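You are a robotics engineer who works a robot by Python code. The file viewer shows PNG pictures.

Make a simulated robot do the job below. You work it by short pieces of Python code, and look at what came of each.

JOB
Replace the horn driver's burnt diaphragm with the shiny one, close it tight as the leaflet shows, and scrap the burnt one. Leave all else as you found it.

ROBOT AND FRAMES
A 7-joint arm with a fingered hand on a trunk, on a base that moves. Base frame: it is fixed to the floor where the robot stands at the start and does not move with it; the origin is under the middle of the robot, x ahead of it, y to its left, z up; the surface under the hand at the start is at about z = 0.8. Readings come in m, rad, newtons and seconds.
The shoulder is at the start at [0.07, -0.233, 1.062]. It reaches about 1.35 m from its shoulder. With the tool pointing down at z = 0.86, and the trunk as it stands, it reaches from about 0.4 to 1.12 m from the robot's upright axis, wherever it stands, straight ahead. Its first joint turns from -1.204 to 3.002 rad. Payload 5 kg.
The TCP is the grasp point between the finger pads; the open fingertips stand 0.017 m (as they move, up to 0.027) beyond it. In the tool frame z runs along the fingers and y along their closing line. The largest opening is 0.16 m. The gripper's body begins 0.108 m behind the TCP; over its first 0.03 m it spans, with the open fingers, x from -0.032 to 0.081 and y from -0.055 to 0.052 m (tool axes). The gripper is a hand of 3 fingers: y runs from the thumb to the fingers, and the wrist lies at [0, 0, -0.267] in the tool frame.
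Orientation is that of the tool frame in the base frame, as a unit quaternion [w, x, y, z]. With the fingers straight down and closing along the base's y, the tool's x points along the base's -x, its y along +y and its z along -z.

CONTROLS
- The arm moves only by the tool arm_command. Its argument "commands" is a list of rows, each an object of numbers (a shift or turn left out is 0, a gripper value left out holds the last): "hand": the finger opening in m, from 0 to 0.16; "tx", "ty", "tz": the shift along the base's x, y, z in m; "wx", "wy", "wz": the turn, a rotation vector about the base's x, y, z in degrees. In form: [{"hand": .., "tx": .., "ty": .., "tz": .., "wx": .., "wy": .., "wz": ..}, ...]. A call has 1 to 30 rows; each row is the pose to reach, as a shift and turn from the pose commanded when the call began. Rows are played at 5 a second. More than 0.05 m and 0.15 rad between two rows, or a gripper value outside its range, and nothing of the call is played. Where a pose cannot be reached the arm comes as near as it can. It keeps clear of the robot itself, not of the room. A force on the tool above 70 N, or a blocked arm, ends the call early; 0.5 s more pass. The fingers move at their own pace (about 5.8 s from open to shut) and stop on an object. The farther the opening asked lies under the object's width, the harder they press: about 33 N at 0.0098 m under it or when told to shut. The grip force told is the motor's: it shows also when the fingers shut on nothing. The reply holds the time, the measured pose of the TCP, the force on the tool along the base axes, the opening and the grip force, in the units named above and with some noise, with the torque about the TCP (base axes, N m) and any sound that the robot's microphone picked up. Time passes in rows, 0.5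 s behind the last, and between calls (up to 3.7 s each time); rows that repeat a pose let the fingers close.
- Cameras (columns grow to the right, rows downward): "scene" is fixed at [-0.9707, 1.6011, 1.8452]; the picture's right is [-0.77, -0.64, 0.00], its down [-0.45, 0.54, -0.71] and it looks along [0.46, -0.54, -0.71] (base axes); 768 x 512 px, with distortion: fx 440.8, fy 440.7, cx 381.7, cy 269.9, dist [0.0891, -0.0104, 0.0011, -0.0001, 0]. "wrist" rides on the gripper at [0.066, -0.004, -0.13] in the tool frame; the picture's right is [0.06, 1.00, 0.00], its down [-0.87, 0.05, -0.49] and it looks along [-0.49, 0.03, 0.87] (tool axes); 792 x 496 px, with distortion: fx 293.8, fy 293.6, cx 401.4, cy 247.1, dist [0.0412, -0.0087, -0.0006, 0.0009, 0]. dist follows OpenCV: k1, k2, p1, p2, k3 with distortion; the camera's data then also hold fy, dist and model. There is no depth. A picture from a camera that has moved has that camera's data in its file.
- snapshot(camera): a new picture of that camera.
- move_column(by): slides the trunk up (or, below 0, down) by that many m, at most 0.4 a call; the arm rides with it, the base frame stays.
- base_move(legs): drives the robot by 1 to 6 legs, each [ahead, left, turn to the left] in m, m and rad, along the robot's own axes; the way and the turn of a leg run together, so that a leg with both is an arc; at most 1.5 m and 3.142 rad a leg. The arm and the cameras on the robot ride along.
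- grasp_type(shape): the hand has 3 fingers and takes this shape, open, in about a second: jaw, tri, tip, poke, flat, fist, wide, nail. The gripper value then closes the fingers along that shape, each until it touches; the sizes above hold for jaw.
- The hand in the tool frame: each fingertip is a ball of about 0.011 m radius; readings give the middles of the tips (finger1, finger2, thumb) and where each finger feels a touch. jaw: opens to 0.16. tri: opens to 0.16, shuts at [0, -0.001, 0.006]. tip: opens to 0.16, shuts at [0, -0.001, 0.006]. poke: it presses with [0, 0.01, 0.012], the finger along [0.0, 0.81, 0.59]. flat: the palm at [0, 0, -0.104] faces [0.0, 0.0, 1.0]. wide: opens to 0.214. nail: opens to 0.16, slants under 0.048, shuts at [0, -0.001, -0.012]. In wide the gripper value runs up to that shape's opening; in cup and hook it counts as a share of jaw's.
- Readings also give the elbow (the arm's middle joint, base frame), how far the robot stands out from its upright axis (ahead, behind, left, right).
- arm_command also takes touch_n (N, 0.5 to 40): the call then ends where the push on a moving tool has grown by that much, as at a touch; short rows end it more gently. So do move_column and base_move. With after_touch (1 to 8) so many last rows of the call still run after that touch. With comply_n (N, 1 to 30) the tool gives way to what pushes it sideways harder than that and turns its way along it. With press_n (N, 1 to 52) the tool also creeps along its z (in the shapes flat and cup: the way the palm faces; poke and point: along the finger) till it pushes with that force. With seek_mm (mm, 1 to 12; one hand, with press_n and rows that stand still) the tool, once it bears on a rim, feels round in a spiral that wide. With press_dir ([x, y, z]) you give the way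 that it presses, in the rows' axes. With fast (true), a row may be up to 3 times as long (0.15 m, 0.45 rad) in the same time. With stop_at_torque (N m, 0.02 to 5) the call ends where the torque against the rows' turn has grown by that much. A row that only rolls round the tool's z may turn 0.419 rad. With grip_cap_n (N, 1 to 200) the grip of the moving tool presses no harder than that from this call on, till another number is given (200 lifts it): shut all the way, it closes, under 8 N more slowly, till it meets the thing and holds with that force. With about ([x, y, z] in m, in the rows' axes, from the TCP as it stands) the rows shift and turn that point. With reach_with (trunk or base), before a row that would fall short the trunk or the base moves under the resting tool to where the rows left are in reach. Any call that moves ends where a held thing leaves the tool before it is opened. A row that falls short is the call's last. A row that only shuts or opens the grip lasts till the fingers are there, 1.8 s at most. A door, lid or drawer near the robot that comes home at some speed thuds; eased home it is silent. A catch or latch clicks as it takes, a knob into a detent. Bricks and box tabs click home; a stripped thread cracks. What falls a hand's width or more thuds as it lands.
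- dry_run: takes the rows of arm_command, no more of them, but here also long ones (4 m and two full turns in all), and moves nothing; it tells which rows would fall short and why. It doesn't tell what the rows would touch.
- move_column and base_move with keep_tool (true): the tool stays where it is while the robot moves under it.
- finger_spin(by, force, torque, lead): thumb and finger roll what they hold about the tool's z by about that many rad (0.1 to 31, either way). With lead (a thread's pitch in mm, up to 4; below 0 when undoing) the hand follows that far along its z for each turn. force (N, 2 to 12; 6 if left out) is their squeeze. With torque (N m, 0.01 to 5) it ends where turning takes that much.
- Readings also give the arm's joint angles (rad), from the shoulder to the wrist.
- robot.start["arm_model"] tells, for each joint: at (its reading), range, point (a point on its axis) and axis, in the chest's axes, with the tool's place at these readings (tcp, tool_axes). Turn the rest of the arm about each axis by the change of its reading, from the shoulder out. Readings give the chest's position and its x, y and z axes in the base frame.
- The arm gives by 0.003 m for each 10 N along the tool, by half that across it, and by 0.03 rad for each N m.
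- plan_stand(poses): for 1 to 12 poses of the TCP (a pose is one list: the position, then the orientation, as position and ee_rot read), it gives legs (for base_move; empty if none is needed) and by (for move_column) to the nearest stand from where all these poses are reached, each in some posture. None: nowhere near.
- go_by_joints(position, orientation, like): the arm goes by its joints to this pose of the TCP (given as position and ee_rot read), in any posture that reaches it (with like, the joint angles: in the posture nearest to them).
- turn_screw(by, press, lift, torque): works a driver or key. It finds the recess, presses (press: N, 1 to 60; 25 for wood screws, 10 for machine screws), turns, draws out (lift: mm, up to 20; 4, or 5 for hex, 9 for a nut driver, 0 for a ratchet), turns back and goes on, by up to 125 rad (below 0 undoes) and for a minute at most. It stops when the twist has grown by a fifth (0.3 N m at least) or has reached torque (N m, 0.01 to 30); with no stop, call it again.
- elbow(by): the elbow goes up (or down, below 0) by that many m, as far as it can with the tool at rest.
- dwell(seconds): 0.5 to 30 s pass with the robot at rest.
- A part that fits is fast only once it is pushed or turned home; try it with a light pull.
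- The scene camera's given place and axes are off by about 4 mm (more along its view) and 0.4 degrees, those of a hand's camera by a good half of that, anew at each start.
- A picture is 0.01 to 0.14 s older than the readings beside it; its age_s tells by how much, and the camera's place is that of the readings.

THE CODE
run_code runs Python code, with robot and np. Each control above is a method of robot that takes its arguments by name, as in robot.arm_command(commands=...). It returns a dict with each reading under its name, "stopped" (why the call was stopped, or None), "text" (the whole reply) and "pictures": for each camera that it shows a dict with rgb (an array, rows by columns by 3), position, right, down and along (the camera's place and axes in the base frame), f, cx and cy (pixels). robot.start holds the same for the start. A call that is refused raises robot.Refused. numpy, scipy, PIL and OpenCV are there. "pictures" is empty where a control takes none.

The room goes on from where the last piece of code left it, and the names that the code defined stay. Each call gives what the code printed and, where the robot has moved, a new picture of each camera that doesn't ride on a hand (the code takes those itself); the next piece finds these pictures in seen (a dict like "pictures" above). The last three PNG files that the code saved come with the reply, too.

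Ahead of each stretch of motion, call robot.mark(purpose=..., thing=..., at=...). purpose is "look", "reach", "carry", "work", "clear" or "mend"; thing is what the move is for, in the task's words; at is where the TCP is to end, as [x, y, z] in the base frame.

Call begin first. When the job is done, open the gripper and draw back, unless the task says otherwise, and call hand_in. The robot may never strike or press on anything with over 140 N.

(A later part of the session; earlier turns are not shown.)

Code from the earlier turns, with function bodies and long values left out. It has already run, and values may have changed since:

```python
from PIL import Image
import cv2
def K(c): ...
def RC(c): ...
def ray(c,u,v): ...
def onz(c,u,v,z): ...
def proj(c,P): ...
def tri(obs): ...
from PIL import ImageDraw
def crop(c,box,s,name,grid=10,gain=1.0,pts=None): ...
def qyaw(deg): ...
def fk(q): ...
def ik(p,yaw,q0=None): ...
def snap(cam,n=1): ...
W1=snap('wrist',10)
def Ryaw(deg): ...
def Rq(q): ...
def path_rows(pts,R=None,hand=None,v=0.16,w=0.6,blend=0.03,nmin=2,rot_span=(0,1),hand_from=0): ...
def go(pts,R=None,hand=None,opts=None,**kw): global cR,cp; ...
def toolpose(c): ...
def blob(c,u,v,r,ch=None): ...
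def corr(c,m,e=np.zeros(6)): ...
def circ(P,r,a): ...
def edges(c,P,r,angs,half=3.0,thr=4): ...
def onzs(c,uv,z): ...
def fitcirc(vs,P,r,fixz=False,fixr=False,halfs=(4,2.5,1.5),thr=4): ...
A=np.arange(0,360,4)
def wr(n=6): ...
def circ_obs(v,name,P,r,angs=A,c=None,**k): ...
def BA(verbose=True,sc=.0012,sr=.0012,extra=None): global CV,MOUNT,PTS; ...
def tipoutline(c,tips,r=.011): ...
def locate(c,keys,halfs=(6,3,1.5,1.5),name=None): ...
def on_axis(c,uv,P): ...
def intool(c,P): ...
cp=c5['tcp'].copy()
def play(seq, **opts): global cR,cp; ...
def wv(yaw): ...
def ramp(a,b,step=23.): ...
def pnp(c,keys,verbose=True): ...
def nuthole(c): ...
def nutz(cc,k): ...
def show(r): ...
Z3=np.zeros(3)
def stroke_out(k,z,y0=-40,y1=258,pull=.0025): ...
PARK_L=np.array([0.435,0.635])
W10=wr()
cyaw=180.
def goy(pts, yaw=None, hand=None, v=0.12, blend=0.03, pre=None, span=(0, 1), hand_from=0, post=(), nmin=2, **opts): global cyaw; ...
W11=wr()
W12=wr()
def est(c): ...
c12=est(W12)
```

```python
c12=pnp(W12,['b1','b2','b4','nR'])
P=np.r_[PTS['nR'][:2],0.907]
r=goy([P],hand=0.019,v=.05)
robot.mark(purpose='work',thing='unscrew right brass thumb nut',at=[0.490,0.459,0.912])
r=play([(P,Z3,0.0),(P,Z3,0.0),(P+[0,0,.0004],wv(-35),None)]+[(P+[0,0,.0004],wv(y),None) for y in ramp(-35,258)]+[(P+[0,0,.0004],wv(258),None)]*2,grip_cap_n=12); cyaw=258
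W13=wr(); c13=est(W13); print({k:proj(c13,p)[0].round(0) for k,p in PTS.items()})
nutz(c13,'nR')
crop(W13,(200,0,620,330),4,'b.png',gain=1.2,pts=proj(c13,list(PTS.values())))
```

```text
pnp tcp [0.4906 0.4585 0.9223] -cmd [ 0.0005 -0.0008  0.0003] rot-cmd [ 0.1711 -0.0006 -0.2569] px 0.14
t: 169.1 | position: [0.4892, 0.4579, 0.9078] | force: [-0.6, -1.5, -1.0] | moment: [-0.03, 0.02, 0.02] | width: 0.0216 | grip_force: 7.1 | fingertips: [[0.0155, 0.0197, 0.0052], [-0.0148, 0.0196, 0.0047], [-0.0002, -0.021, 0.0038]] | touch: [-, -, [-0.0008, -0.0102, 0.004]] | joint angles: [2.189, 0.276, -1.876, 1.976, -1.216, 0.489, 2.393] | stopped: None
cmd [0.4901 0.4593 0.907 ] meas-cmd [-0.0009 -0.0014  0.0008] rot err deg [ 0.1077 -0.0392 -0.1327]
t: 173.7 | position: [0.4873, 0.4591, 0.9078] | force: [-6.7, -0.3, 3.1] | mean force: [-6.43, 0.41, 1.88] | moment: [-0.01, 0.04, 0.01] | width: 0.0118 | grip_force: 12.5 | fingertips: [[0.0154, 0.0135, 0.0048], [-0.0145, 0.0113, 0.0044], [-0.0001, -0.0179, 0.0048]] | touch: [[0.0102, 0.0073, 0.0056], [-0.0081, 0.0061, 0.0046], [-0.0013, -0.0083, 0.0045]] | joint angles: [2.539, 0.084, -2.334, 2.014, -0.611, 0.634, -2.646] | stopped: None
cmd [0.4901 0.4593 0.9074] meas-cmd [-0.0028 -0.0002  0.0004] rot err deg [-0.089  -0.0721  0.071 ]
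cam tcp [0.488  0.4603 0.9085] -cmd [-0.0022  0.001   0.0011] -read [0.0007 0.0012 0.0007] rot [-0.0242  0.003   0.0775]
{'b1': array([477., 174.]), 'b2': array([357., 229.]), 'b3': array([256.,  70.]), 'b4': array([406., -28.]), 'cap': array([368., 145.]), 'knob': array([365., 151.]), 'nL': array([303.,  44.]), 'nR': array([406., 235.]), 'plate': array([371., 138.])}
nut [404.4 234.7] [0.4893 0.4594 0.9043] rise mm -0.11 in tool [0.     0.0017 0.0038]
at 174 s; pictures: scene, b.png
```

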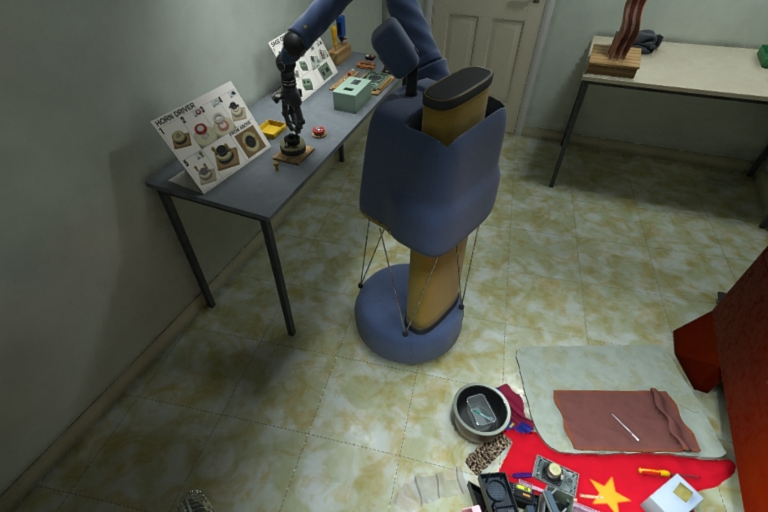

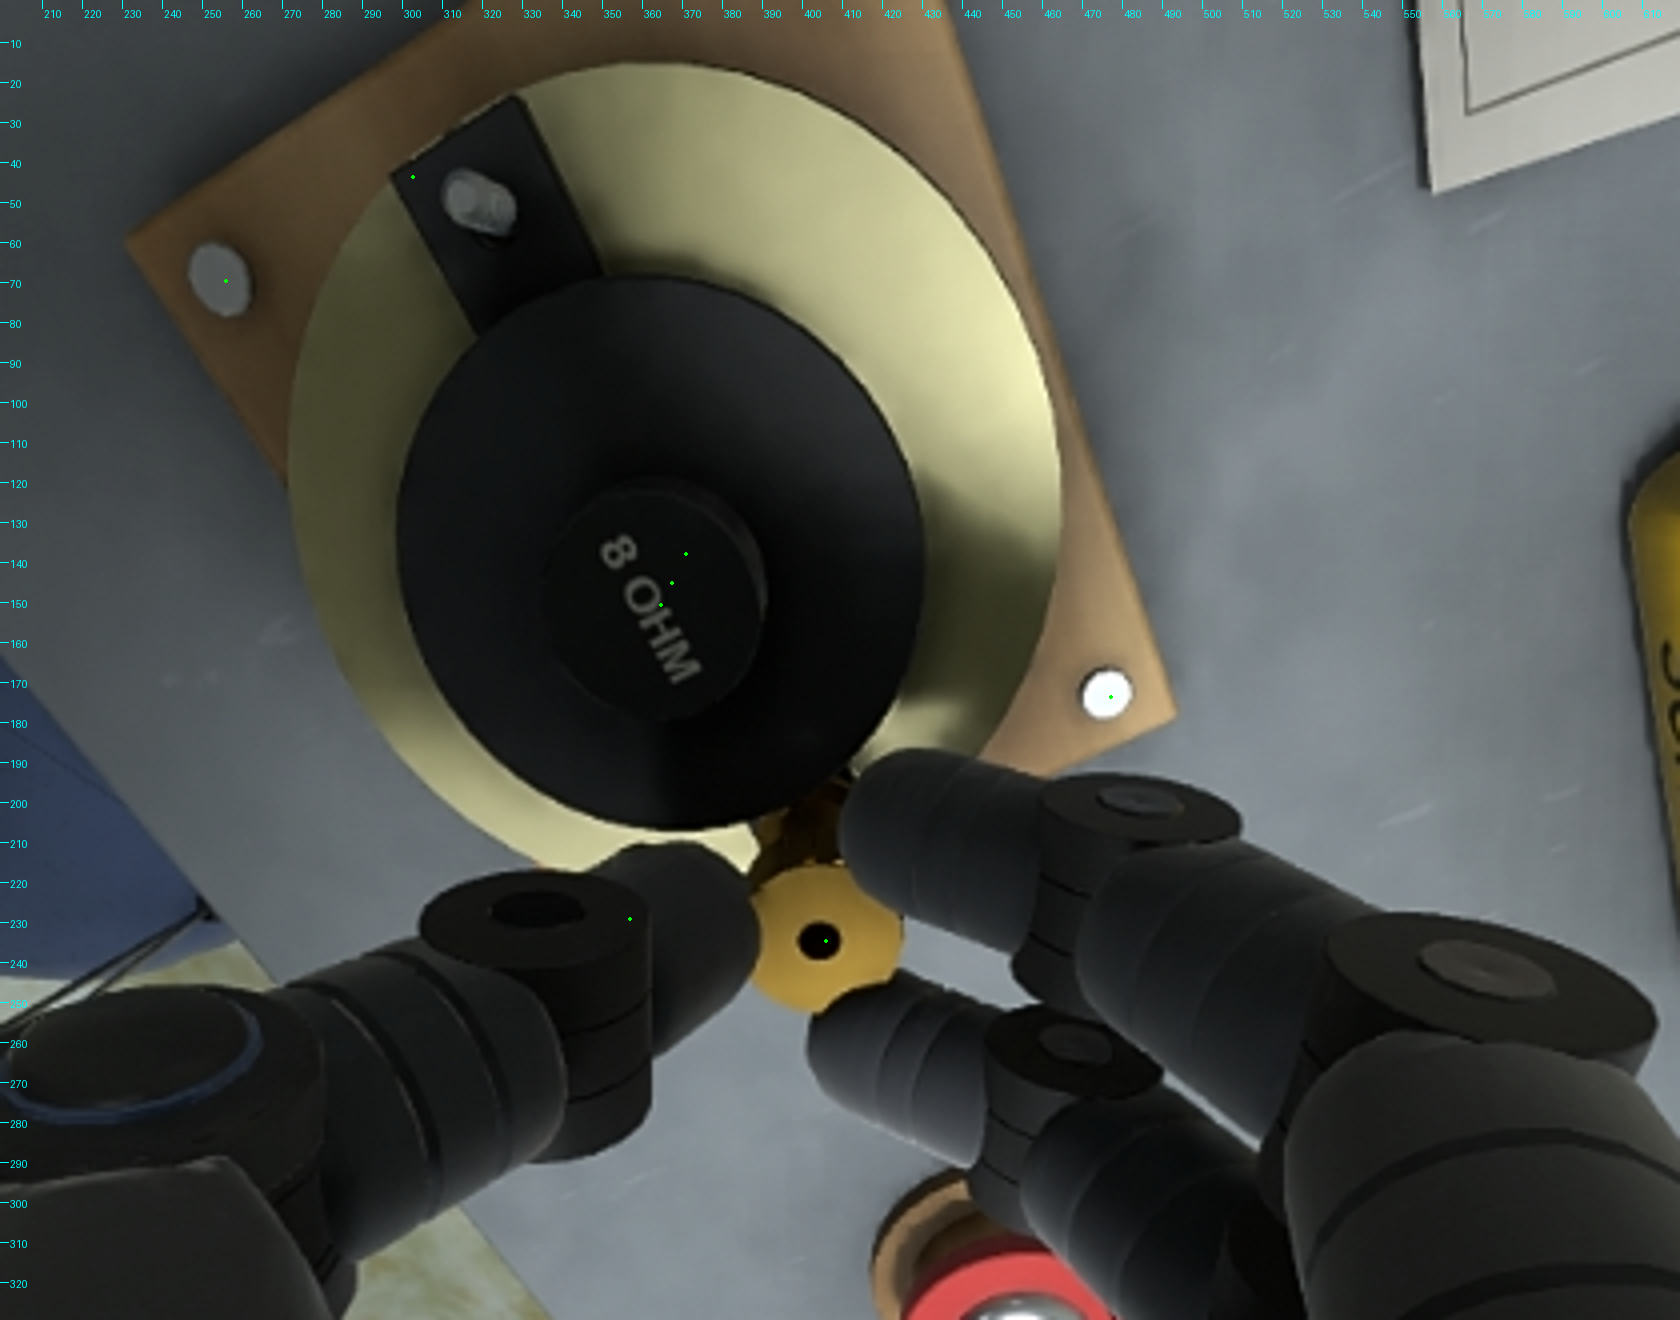

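```python
c13=pnp(W13,['b1','b3']); nutz(c13,'nR'); nutz(locate(W13,['plate','b1','b3']),'nR')
def stroke_out(k,zg,zo=.9102,y0=-40,y1=258,pull=0):
    global cyaw
    P=np.r_[PTS[k][:2],zg]; Q=np.r_[PTS[k][:2],max(zg,zo)]
    play([(cp.copy(),Z3,0.024),(Q,wv(y1-4),None)]+[(Q,wv(y),None) for y in ramp(y1-4,y0+4)]+[(P,wv(y0),None)])
    cyaw=y1
    return play([(P,Z3,0.0),(P+[0,0,.0004],wv(y0+3),None)]+[(P+[0,0,.0004],wv(y),None) for y in ramp(y0+3,y1)]+([(P+[0,0,pull],wv(y1),None)]*3 if pull else []),grip_cap_n=10)
r=stroke_out('nR',.9075)
W14=wr(); c14=locate(W14,['plate','b1','b3']); nutz(c14,'nR')
```

```text
pnp tcp [0.4884 0.4593 0.908 ] -cmd [-0.0017  0.      0.0006] rot-cmd [-0.0647 -0.0482  0.0375] px 0.04
nut [404.4 234.7] [0.4901 0.4593 0.9047] rise mm 0.27 in tool [0.0003 0.0017 0.0033]
located tcp [0.4883 0.4594 0.9079] -cmd [-0.0018  0.0001  0.0005] -read [0.001  0.0003 0.0001] rot-cmd [-0.0689 -0.0809  0.0433] med mm 0.062 {'plate': 100, 'b1': 30, 'b3': 30}
nut [404.4 234.7] [0.49   0.4593 0.9045] rise mm 0.07 in tool [0.0002 0.0017 0.0034]
t: 179.3 | position: [0.4898, 0.459, 0.9064] | force: [0.2, 0.3, 0.4] | moment: [0.0, 0.0, 0.0] | width: 0.0242 | grip_force: 0.1 | fingertips: [[0.0155, 0.0227, 0.0055], [-0.0154, 0.0227, 0.0058], [0.0006, -0.0231, 0.005]] | joint angles: [2.173, 0.279, -1.855, 1.977, -1.236, 0.478, 2.391] | stopped: None
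cmd [0.4901 0.4593 0.9075] meas-cmd [-0.0003 -0.0003 -0.0011] rot err deg [ 0.2838 -0.2252  0.0142]
t: 184.3 | position: [0.4896, 0.458, 0.9083] | force: [-2.0, -1.2, 0.5] | moment: [-0.03, 0.0, -0.04] | width: 0.0074 | grip_force: 8.4 | fingertips: [[0.015, 0.0112, 0.0066], [-0.0151, 0.0089, 0.0069], [-0.0003, -0.0195, 0.0051]] | touch: [[0.0081, 0.0068, 0.006], [-0.0082, 0.0055, 0.0058], [0.0007, -0.0107, 0.0049]] | joint angles: [2.522, 0.098, -2.311, 2.012, -0.646, 0.628, -2.662] | stopped: None
cmd [0.4901 0.4593 0.9079] meas-cmd [-0.0005 -0.0013  0.0004] rot err deg [-0.0169 -0.1611  0.2322]
cam tcp [0.4909 0.4588 0.908 ] -cmd [ 0.0008 -0.0005  0.0001] -read [ 0.0013  0.0008 -0.0003] rot [ 0.0265 -0.0157  0.1757]
located tcp [0.49   0.4587 0.908 ] -cmd [-0.0001 -0.0006  0.0001] -read [ 0.0004  0.0007 -0.0003] rot-cmd [ 0.0253 -0.1086  0.2004] med mm 0.058 {'plate': 99, 'b1': 30, 'b3': 30}
nut [400.9 234.2] [0.49   0.4593 0.905 ] rise mm 0.59 in tool [ 0.0006 -0.0001  0.003 ]
at 184 s; pictures: scene
```

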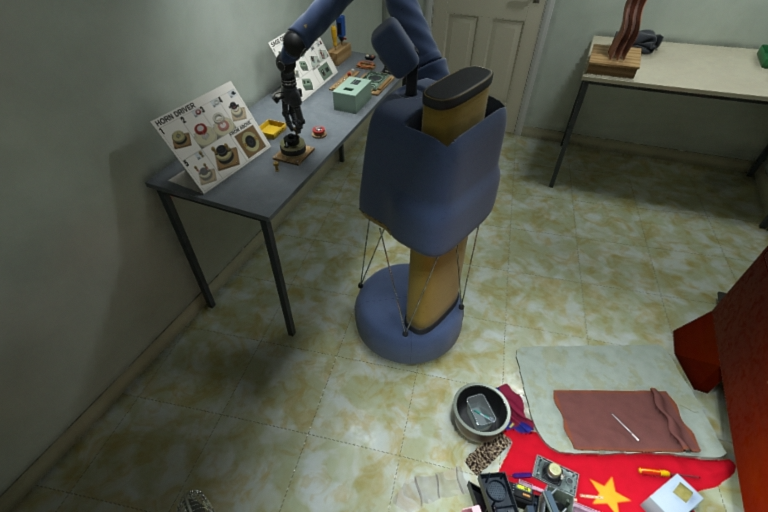

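```python
for i in range(3,9):
    r=stroke_out('nR',.9075+.0003*(i-2),pull=.0025 if i>=5 else 0)
    Wn=wr(3); cn=locate(Wn,['plate','b1','b3']); p=nutz(cn,'nR')
    if r['stopped'] or (i>=5 and r['mean force'][2]>-1.6): break
print(i)
crop(Wn,(300,140,520,300),5,'a.png',gain=1.5)
```

```text
t: 189.2 | position: [0.4881, 0.4594, 0.907] | force: [0.6, -0.4, -0.1] | moment: [-0.02, -0.04, 0.01] | width: 0.0239 | grip_force: 0.1 | fingertips: [[0.0151, 0.0229, 0.0064], [-0.0153, 0.0216, 0.0056], [-0.0003, -0.0234, 0.0053]] | joint angles: [2.19, 0.274, -1.876, 1.977, -1.216, 0.49, 2.395] | stopped: None
cmd [0.4901 0.4593 0.9078] meas-cmd [-0.002   0.0001 -0.0008] rot err deg [-0.0392 -0.1077  0.0142]
t: 194.0 | position: [0.4881, 0.4607, 0.9069] | force: [-1.2, 0.6, 0.3] | moment: [0.02, 0.0, -0.04] | width: 0.0084 | grip_force: 10.0 | fingertips: [[0.0144, 0.0112, 0.0058], [-0.0153, 0.0094, 0.0063], [0.0003, -0.0192, 0.0046]] | touch: [[0.0097, 0.005, 0.0064], [-0.0087, 0.0052, 0.006], [-0.001, -0.0098, 0.0058]] | joint angles: [2.539, 0.084, -2.334, 2.012, -0.613, 0.635, -2.655] | stopped: None
cmd [0.4901 0.4593 0.9082] meas-cmd [-0.002   0.0014 -0.0013] rot err deg [-0.0891 -0.0721  0.5546]
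cam tcp [0.4894 0.4593 0.9085] -cmd [-0.0007  0.      0.0003] -read [ 0.0013 -0.0014  0.0016] rot [-0.1057  0.0031  0.3627]
located tcp [0.4899 0.4595 0.908 ] -cmd [-0.0002  0.0002 -0.0002] -read [ 0.0018 -0.0012  0.0011] rot-cmd [-0.0855 -0.0866  0.388 ] med mm 0.069 {'plate': 98, 'b1': 30, 'b3': 30}
nut [401.2 236.3] [0.4899 0.4593 0.9058] rise mm 1.34 in tool [-0.0001  0.      0.0022]
t: 198.7 | position: [0.489, 0.4594, 0.9092] | force: [-0.3, -0.3, -0.9] | moment: [-0.03, 0.03, 0.01] | width: 0.0241 | grip_force: 0.1 | fingertips: [[0.0148, 0.0228, 0.0064], [-0.015, 0.0225, 0.0064], [0.0004, -0.0241, 0.0065]] | joint angles: [2.176, 0.279, -1.855, 1.974, -1.236, 0.485, 2.391] | stopped: None
cmd [0.4901 0.4593 0.9081] meas-cmd [-0.0011  0.0001  0.0011] rot err deg [ 0.323  -0.1176 -0.2403]
t: 203.7 | position: [0.4893, 0.4593, 0.9093] | force: [-2.0, 2.4, 0.2] | moment: [0.0, -0.01, -0.06] | width: 0.0087 | grip_force: 7.6 | fingertips: [[0.0144, 0.01, 0.0057], [-0.0153, 0.0118, 0.0056], [0.0007, -0.0209, 0.0048]] | touch: [[0.0083, 0.0048, 0.0059], [-0.0088, 0.0059, 0.0057], [0.0016, -0.0101, 0.0049]] | joint angles: [2.522, 0.099, -2.309, 2.009, -0.648, 0.632, -2.665] | stopped: None
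cmd [0.4901 0.4593 0.9085] meas-cmd [-0.0008 -0.      0.0008] rot err deg [-0.0721  0.0891  0.3934]
cam tcp [0.4899 0.4598 0.9084] -cmd [-0.0003  0.0005 -0.0001] -read [ 0.0006  0.0005 -0.0009] rot [0.0129 0.037  0.3136]
located tcp [0.49   0.4596 0.9087] -cmd [-0.0001  0.0003  0.0002] -read [ 0.0007  0.0003 -0.0006] rot-cmd [-0.006   0.021   0.3114] med mm 0.061 {'plate': 97, 'b1': 30, 'b3': 30}
nut [401.1 236.6] [0.49   0.4593 0.9065] rise mm 2.07 in tool [-0.0003 -0.      0.0022]
t: 208.5 | position: [0.4898, 0.4584, 0.909] | force: [-0.1, -0.6, 0.8] | moment: [-0.03, 0.01, -0.01] | width: 0.0238 | grip_force: 0.1 | fingertips: [[0.0148, 0.0228, 0.0071], [-0.0147, 0.0229, 0.007], [0.0004, -0.0248, 0.0048]] | joint angles: [2.194, 0.276, -1.88, 1.979, -1.21, 0.49, 2.395] | stopped: None
cmd [0.4901 0.4593 0.9084] meas-cmd [-0.0003 -0.0009  0.0006] rot err deg [ 0.2447 -0.333  -0.1327]
t: 213.6 | position: [0.4894, 0.4575, 0.9117] | force: [-0.5, 0.5, -0.6] | mean force: [-0.21, -0.13, -0.66] | moment: [0.03, 0.01, 0.0] | width: 0.0074 | grip_force: 6.8 | fingertips: [[0.0147, 0.0107, 0.0064], [-0.0148, 0.0109, 0.006], [0.0004, -0.0192, 0.0052]] | touch: [[0.0099, 0.0054, 0.0071], [-0.0087, 0.0051, 0.006], [0.0002, -0.0089, 0.0051]] | joint angles: [2.543, 0.082, -2.334, 2.012, -0.611, 0.637, -2.648] | stopped: None
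cmd [0.4901 0.4593 0.9109] meas-cmd [-0.0007 -0.0018  0.0008] rot err deg [-0.1781 -0.1442  0.071 ]
cam tcp [0.4898 0.4591 0.9113] -cmd [-0.0003 -0.0002  0.0004] -read [ 0.0004  0.0016 -0.0004] rot [-0.138  -0.0404  0.1853]
located tcp [0.49   0.4594 0.9106] -cmd [-0.0001  0.0001 -0.0003] -read [ 0.0006  0.0019 -0.0011] rot-cmd [-0.0931 -0.1059  0.0809] med mm 0.061 {'plate': 100, 'b1': 30, 'b3': 30}
nut [402.2 236.2] [0.4906 0.4592 0.9085] rise mm 4.08 in tool [-0.      0.0006  0.0021]
5
at 214 s; pictures: scene, a.png
```

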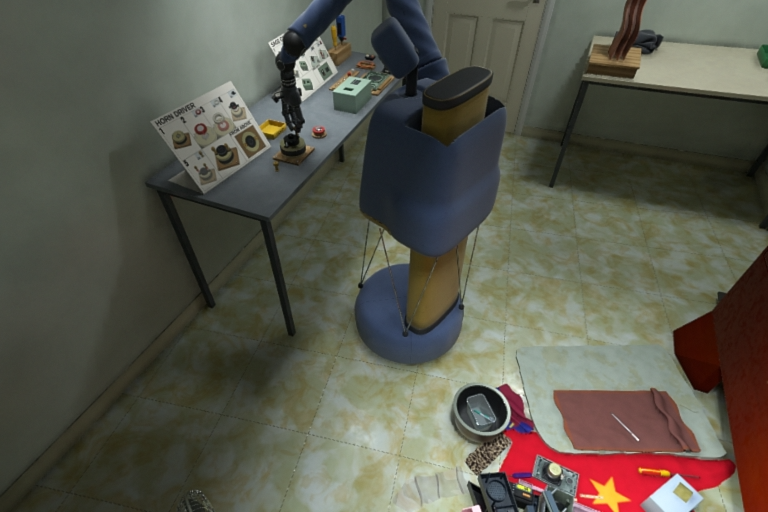

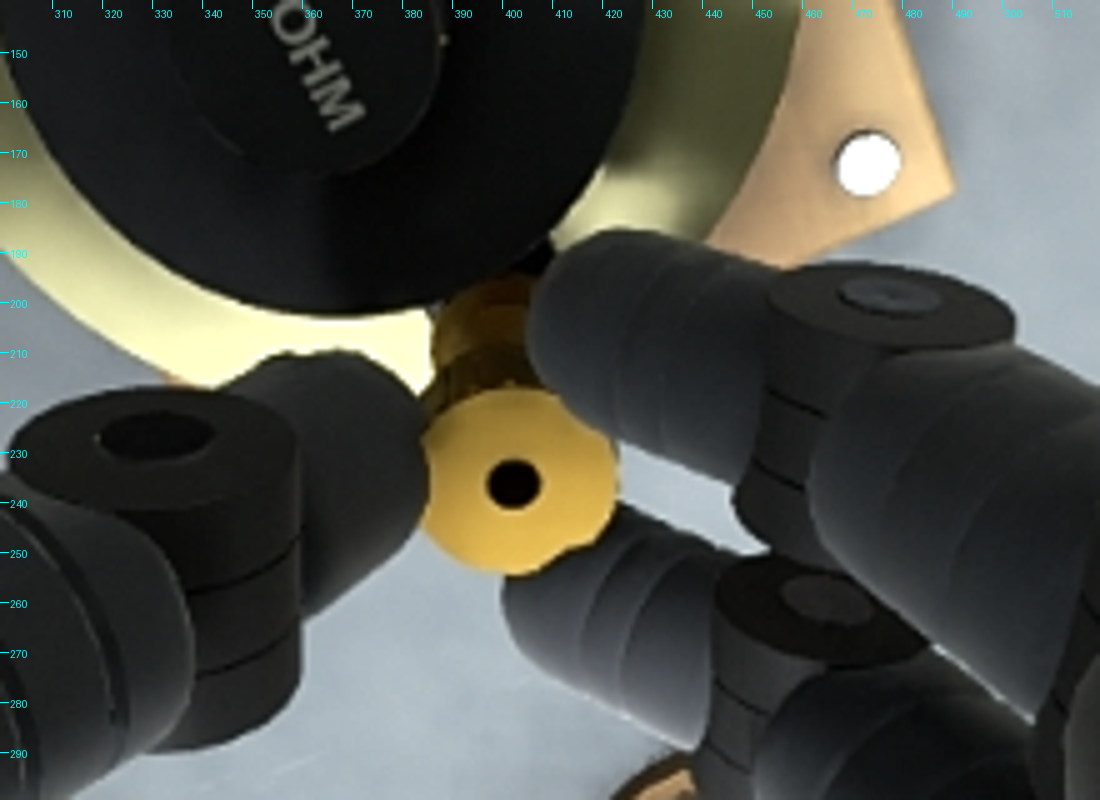

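```python
PARK_R=np.array([0.372,0.615])
robot.mark(purpose='carry',thing='right brass thumb nut to the table',at=[*PARK_R,0.84])
r=goy([cp+[0,0,.016]],v=.04,touch_n=5)
assert not r['stopped']
Wn=wr(2); print(nuthole(Wn)); assert r['width']>0.004
r=goy([[*cp[:2],0.96],[*PARK_R,0.96],[*PARK_R,0.848]],yaw=190,v=.14,blend=.03)
r=goy([[*PARK_R,0.835]],v=.010,touch_n=2.5)
Wn=wr(); print(nuthole(Wn))
crop(Wn,(250,30,560,300),4,'a.png',gain=1.5)
```

```text
t: 214.8 | position: [0.4902, 0.4585, 0.9272] | force: [0.5, 0.0, -0.3] | moment: [0.01, 0.0, 0.02] | width: 0.0074 | grip_force: 7.1 | fingertips: [[0.0147, 0.0107, 0.0064], [-0.0148, 0.0109, 0.006], [0.0004, -0.0192, 0.0052]] | touch: [[0.0084, 0.0044, 0.0076], [-0.0096, 0.0048, 0.0063], [0.0003, -0.0086, 0.0053]] | joint angles: [2.562, 0.089, -2.328, 2.004, -0.62, 0.667, -2.655] | stopped: None
cmd [0.4901 0.4593 0.9269] meas-cmd [ 0.0001 -0.0008  0.0003] rot err deg [-0.2672 -0.2164 -0.018 ]
cam tcp [0.4911 0.4588 0.9267] -cmd [ 0.001  -0.0005 -0.0002] -read [ 0.0009  0.0003 -0.0005] rot [-0.0706 -0.0412 -0.0686]
(402.3888745057428, 236.21367209565054)
t: 218.9 | position: [0.3696, 0.6138, 0.8468] | force: [0.6, 0.2, -1.1] | moment: [-0.01, -0.02, 0.02] | width: 0.0071 | grip_force: 6.7 | fingertips: [[0.0151, 0.0123, 0.0073], [-0.0148, 0.0109, 0.006], [0.0004, -0.0192, 0.0052]] | touch: [[0.0084, 0.0062, 0.0069], [-0.0086, 0.005, 0.006], [0.0, -0.0094, 0.0047]] | joint angles: [2.32, -0.063, -1.969, 2.026, -0.841, 0.487, -1.204] | stopped: None
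cmd [0.372 0.615 0.848] meas-cmd [-0.0024 -0.0012 -0.0012] rot err deg [-0.03    0.3425  0.0983]
t: 221.2 | position: [0.3707, 0.6142, 0.8389] | force: [-0.1, -0.3, 0.8] | moment: [-0.01, -0.01, -0.02] | width: 0.008 | grip_force: 7.8 | fingertips: [[0.0151, 0.0107, 0.006], [-0.0148, 0.0109, 0.006], [0.0004, -0.0192, 0.0052]] | touch: [[0.0087, 0.0044, 0.0063], [-0.0093, 0.0048, 0.0058], [0.0006, -0.0088, 0.0048]] | joint angles: [2.309, -0.068, -1.976, 2.025, -0.841, 0.473, -1.206] | stopped in row 9: the force on the tool changed by as much as was asked; the commanded pose now lies on the row's line, as far along as the tool got | stopped: stopped in row 9: the force on the tool changed by as much as was asked; the commanded pose now lies on the row's line, as far along as the tool got
cmd [0.372 0.615 0.835] meas-cmd [-0.0013 -0.0008  0.0039] rot err deg [-0.02    0.2283  0.2125]
cam tcp [0.3724 0.6146 0.8402] -cmd [ 0.0004 -0.0004  0.0052] -read [0.0017 0.0004 0.0013] rot [0.0098 0.1218 0.153 ]
(402.58471607669617, 236.56918325958702)
at 221 s; pictures: scene, a.png
```

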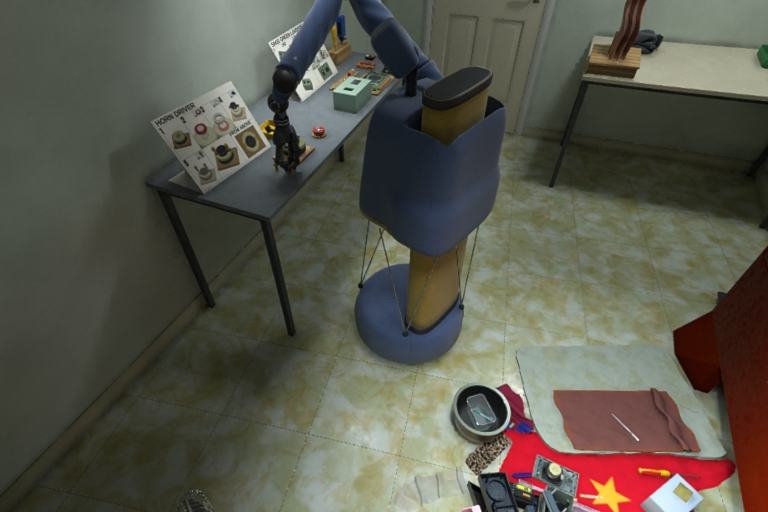

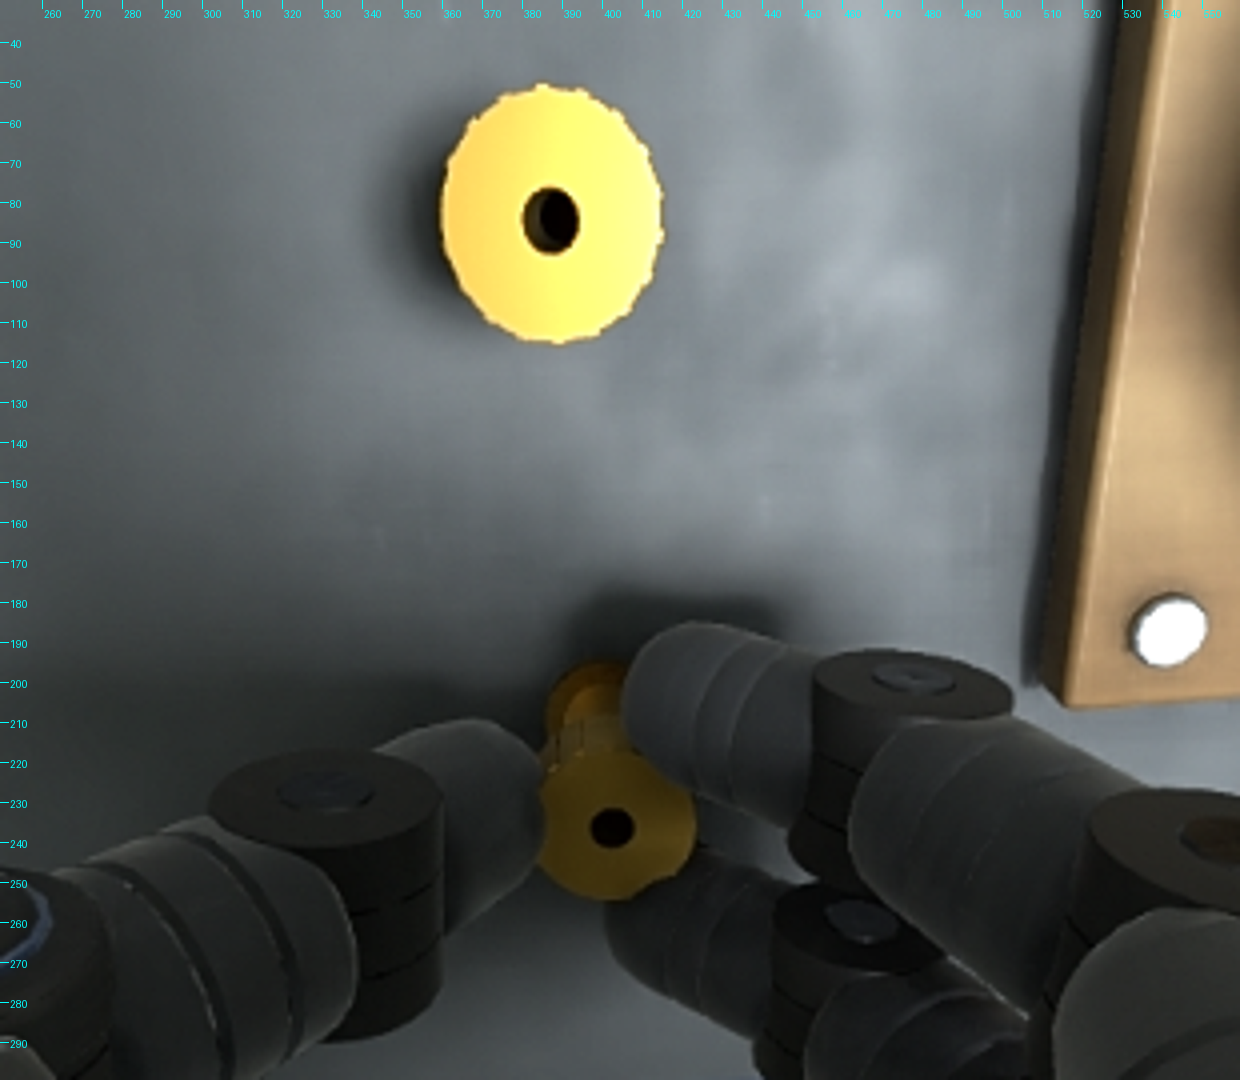

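```python
cp[2]=0.8393; WR=Wn
print('left nut parked at',onz(est(WR),*blob(WR,387.3,84.5,14,0),.837))
robot.mark(purpose='clear',thing='right brass thumb nut',at=[*PARK_R,0.87])
r=goy([[*PARK_R,0.868]],pre=[0.028,0.028],v=.08)
W15=wr(3)
C=PTS['plate'][:2].copy(); YAW=np.degrees(np.arctan2(*(PTS['nL']-PTS['nR'])[1::-1])); print(YAW)
robot.mark(purpose='reach',thing='black back cap',at=[*C,0.8815])
r=goy([[*PARK_R,0.935],[*C,0.935],[*C,0.92]],yaw=YAW,hand=0.082,v=.10)
W16=wr(); c16=pnp(W16,['b1','b2'])
crop(W16,(230,60,570,320),4,'a.png',gain=1.3,pts=proj(c16,list(PTS.values())))
Image.fromarray(W16['rgb']).resize((1584,992),Image.LANCZOS).save('b.png')
```

```text
left nut parked at [0.4347 0.6352 0.837 ]
t: 223.5 | position: [0.3714, 0.6157, 0.8688] | force: [0.1, 0.5, 0.3] | moment: [-0.01, 0.02, -0.01] | width: 0.0274 | grip_force: 0.0 | fingertips: [[0.0152, 0.0242, 0.007], [-0.0151, 0.0242, 0.0061], [0.0005, -0.0261, 0.006]] | joint angles: [2.34, -0.051, -1.95, 2.018, -0.857, 0.52, -1.215] | stopped: None
cmd [0.372 0.615 0.868] meas-cmd [-0.0006  0.0007  0.0008] rot err deg [0.0942 0.2383 0.2125]
cam tcp [0.3732 0.6146 0.8701] -cmd [ 0.0012 -0.0004  0.0021] -read [ 0.0018 -0.0011  0.0013] rot [-0.0364  0.0686  0.213 ]
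107.59827190154708
t: 227.7 | position: [0.4758, 0.5006, 0.9193] | force: [0.2, -0.1, -0.2] | moment: [-0.01, -0.01, 0.01] | width: 0.0817 | grip_force: 0.0 | fingertips: [[0.0149, 0.0509, 0.0077], [-0.0158, 0.0505, 0.0055], [0.0002, -0.0534, 0.0053]] | joint angles: [2.283, 0.183, -1.946, 1.955, -1.086, 0.56, -0.106] | stopped: None
cmd [0.4768 0.5014 0.92  ] meas-cmd [-0.001  -0.0008 -0.0007] rot err deg [0.0677 0.0925 0.0604]
cam tcp [0.4776 0.5018 0.9207] -cmd [0.0008 0.0004 0.0007] -read [0.0018 0.0012 0.0014] rot [0.041  0.0158 0.0554]
pnp tcp [0.4773 0.5015 0.9201] -cmd [0.0004 0.0001 0.0001] rot-cmd [0.0569 0.0486 0.0181] px 0.07
at 228 s; pictures: scene, a.png, b.png
```

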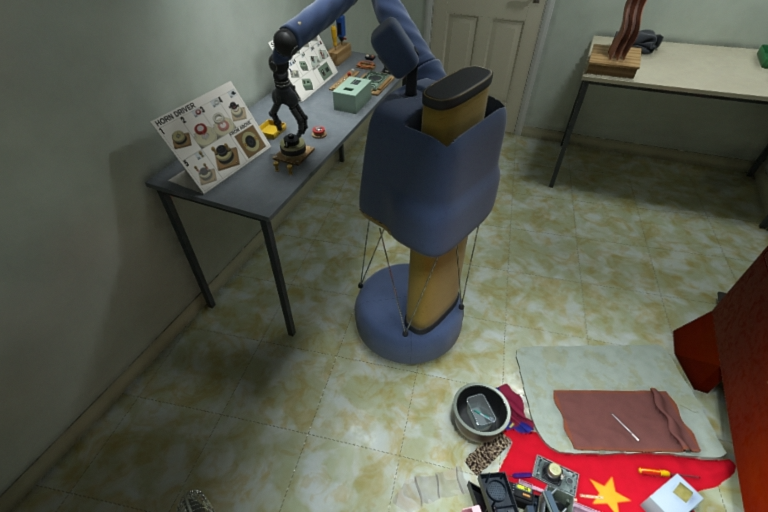

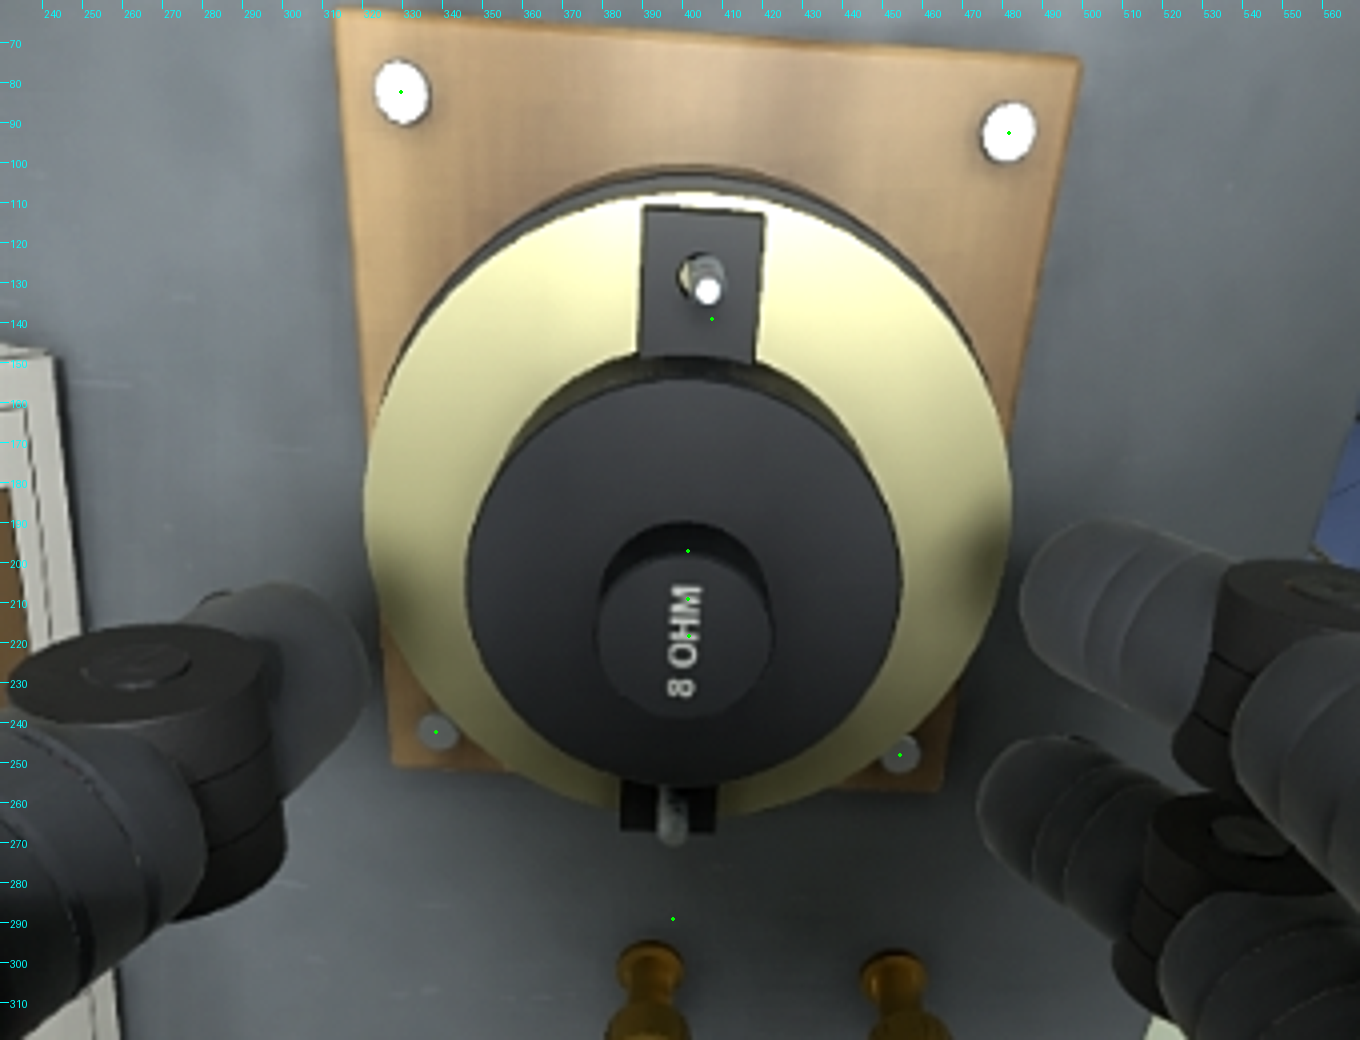

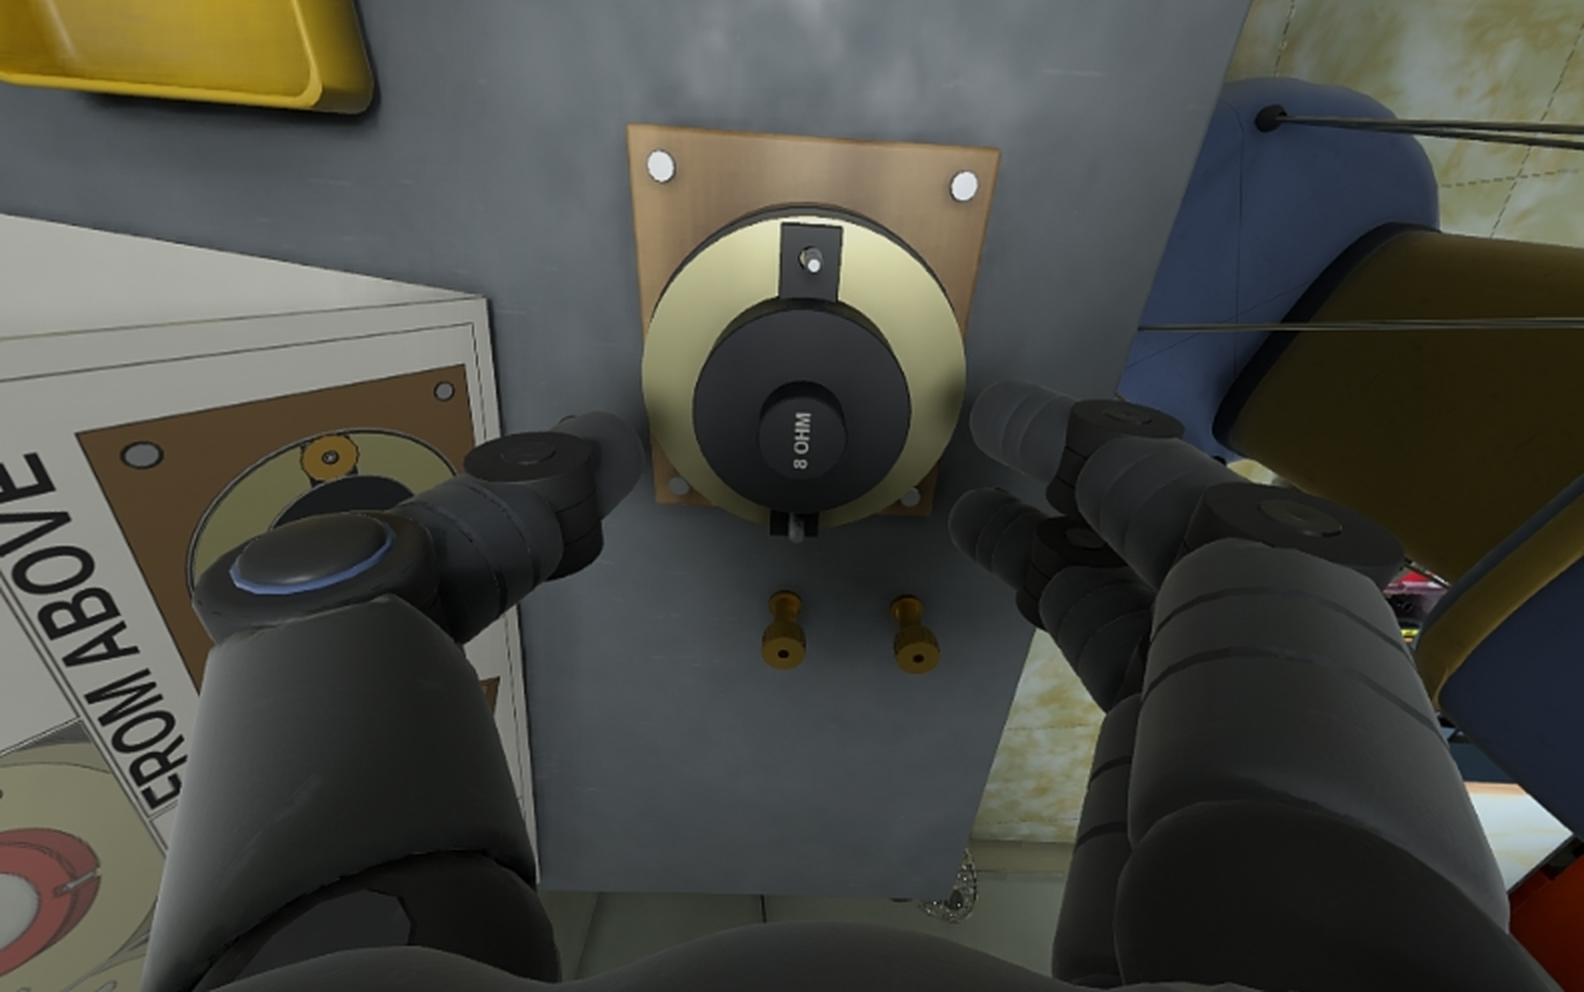

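```python
TX,TY=Ryaw(YAW).as_matrix()[:,0],Ryaw(YAW).as_matrix()[:,1]
PC=np.r_[C,.8815]-.0006*TY
r=goy([PC],hand=0.078,v=.07,post=(0.0,0.0),grip_cap_n=8)
W17=wr(); c17=pnp(W17,['b1','b2'])
crop(W17,(230,60,570,320),4,'a.png',gain=1.3,pts=proj(c17,list(PTS.values())))
```

```text
t: 230.4 | position: [0.4771, 0.501, 0.8803] | force: [1.2, 0.0, 0.2] | mean force: [1.0, 0.43, 0.14] | moment: [0.02, -0.03, 0.0] | width: 0.0602 | grip_force: 8.2 | fingertips: [[0.0148, 0.0397, 0.0061], [-0.015, 0.0412, 0.0062], [-0.0004, -0.0416, 0.0049]] | touch: [[0.0117, 0.0322, 0.0058], [-0.0131, 0.0312, 0.0055], [-0.0006, -0.0318, 0.0052]] | joint angles: [2.239, 0.175, -1.972, 1.974, -1.059, 0.499, -0.087] | stopped: None
cmd [0.4774 0.5016 0.8815] meas-cmd [-0.0003 -0.0006 -0.0012] rot err deg [0.0676 0.0924 0.128 ]
cam tcp [0.479  0.5018 0.8805] -cmd [ 0.0016  0.0002 -0.001 ] -read [0.0019 0.0008 0.0002] rot [-0.001   0.0246 -0.0103]
pnp tcp [0.4776 0.5012 0.8808] -cmd [ 0.0002 -0.0004 -0.0007] rot-cmd [0.0291 0.0622 0.0221] px 0.05
at 230 s; pictures: scene, a.png
```

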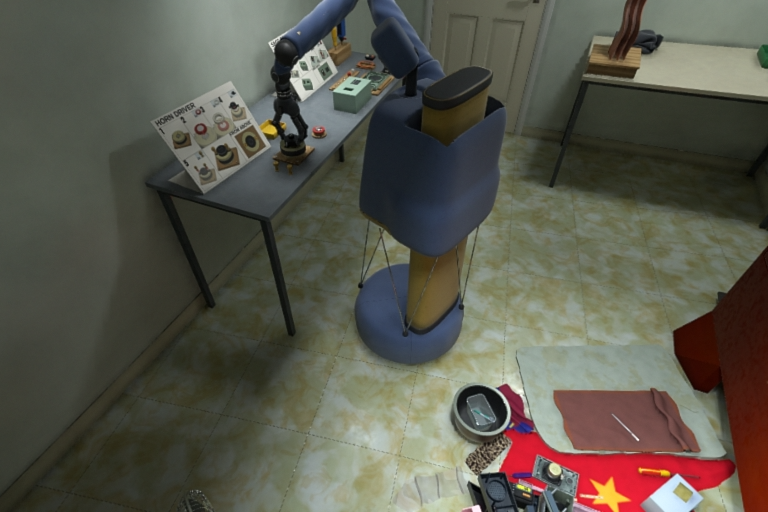

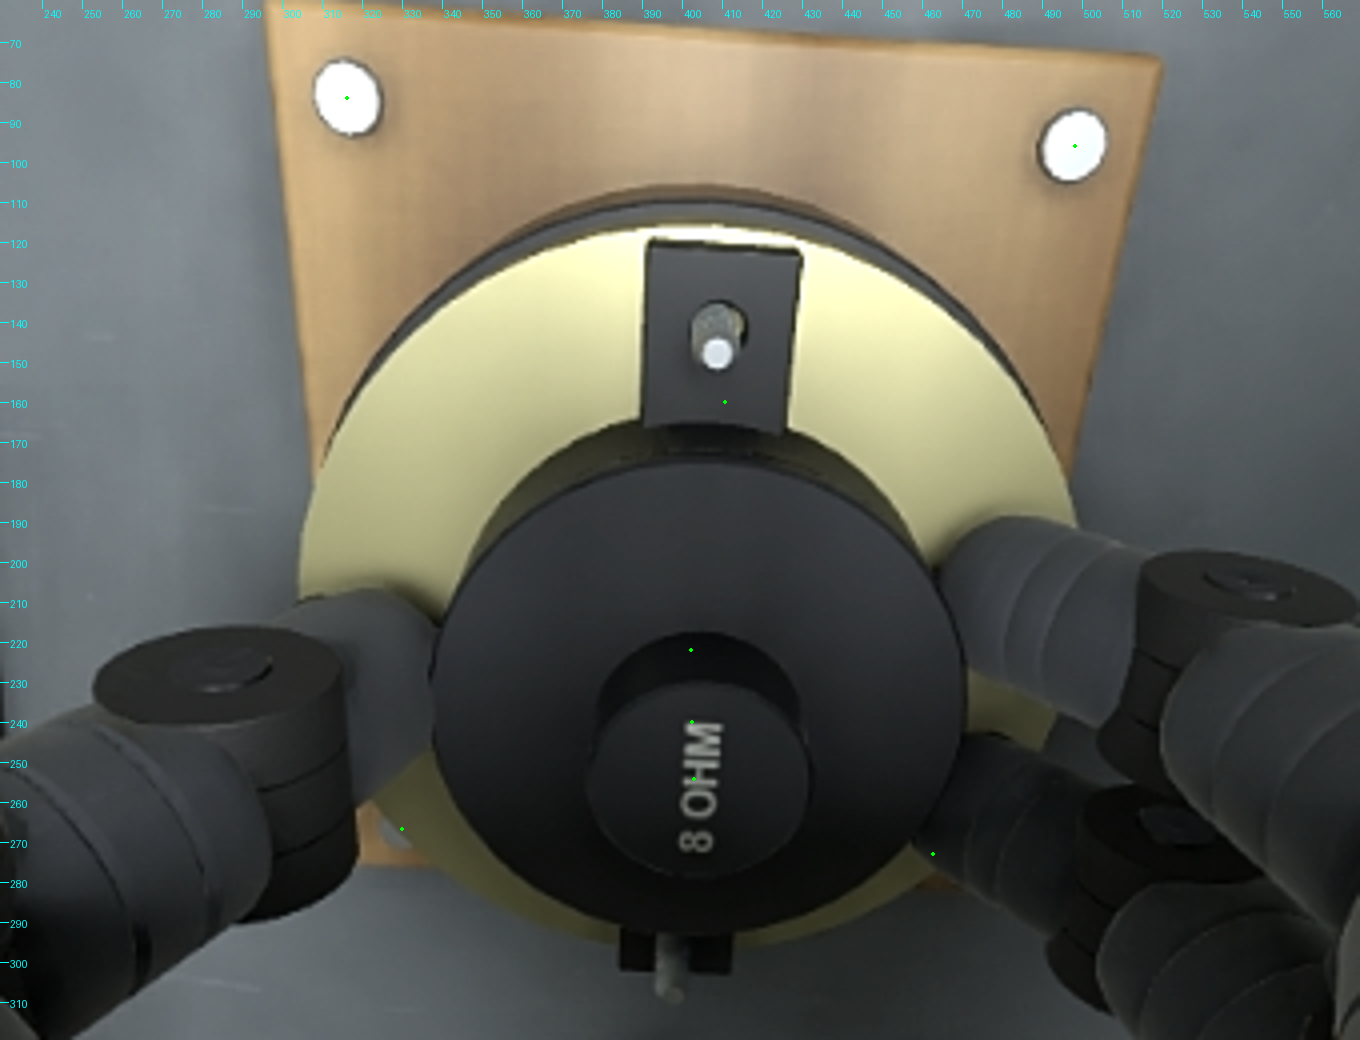

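```python
def topview(c,z,x0,x1,y0,y1,res):
    xs=np.arange(x1,x0,-res); ys=np.arange(y1,y0,-res); X,Y=np.meshgrid(xs,ys,indexing='ij')
    uv=proj(c,np.stack([X.ravel(),Y.ravel(),np.full(X.size,z)],1)).reshape(*X.shape,2).astype(np.float32)
    return cv2.remap(c['rgb'],uv[...,0],uv[...,1],cv2.INTER_CUBIC)
ims=[]
for v in ('W0','W1'):
    im=Image.fromarray(topview(CV[v],.801,.3,.95,-.05,.7,.001)); d=ImageDraw.Draw(im)
    for x in np.arange(.3,.95,.1): d.line([0,(.95-x)*1000,750,(.95-x)*1000],fill=(0,255,255)); d.text((2,(.95-x)*1000),'x%.1f'%x)
    for y in np.arange(0,.7,.1): d.line([(.7-y)*1000,0,(.7-y)*1000,650],fill=(0,255,255)); d.text(((.7-y)*1000,2),'y%.1f'%y)
    ims.append(np.array(im))
Image.fromarray(np.hstack(ims)).save('a.png')
p=tri([(CV['W1'],142.5,135),(CV['W5'],476,392)]); print(p)
x,E=fitcirc([(CV['W1'],A),(CV['W0'],A),(CV['W5'],np.arange(100,300,4)),(c12,np.arange(260,380,4))],[.521,.305,.83],.028,halfs=(5,3,2,1.5))
ND=x.copy()
crop(W1,(100,85,210,175),10,'b.png',pts=proj(CV['W1'],circ(x[:3],x[3],A)))
```

```text
(array([0.5175, 0.3037, 0.8296]), [0.0005100127846330544, 0.0005100127846327673])
circle [518.16 304.7  829.86  28.78] n [90, 48, 48, 29] med 0.205
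at 230 s; pictures: a.png, b.png
```

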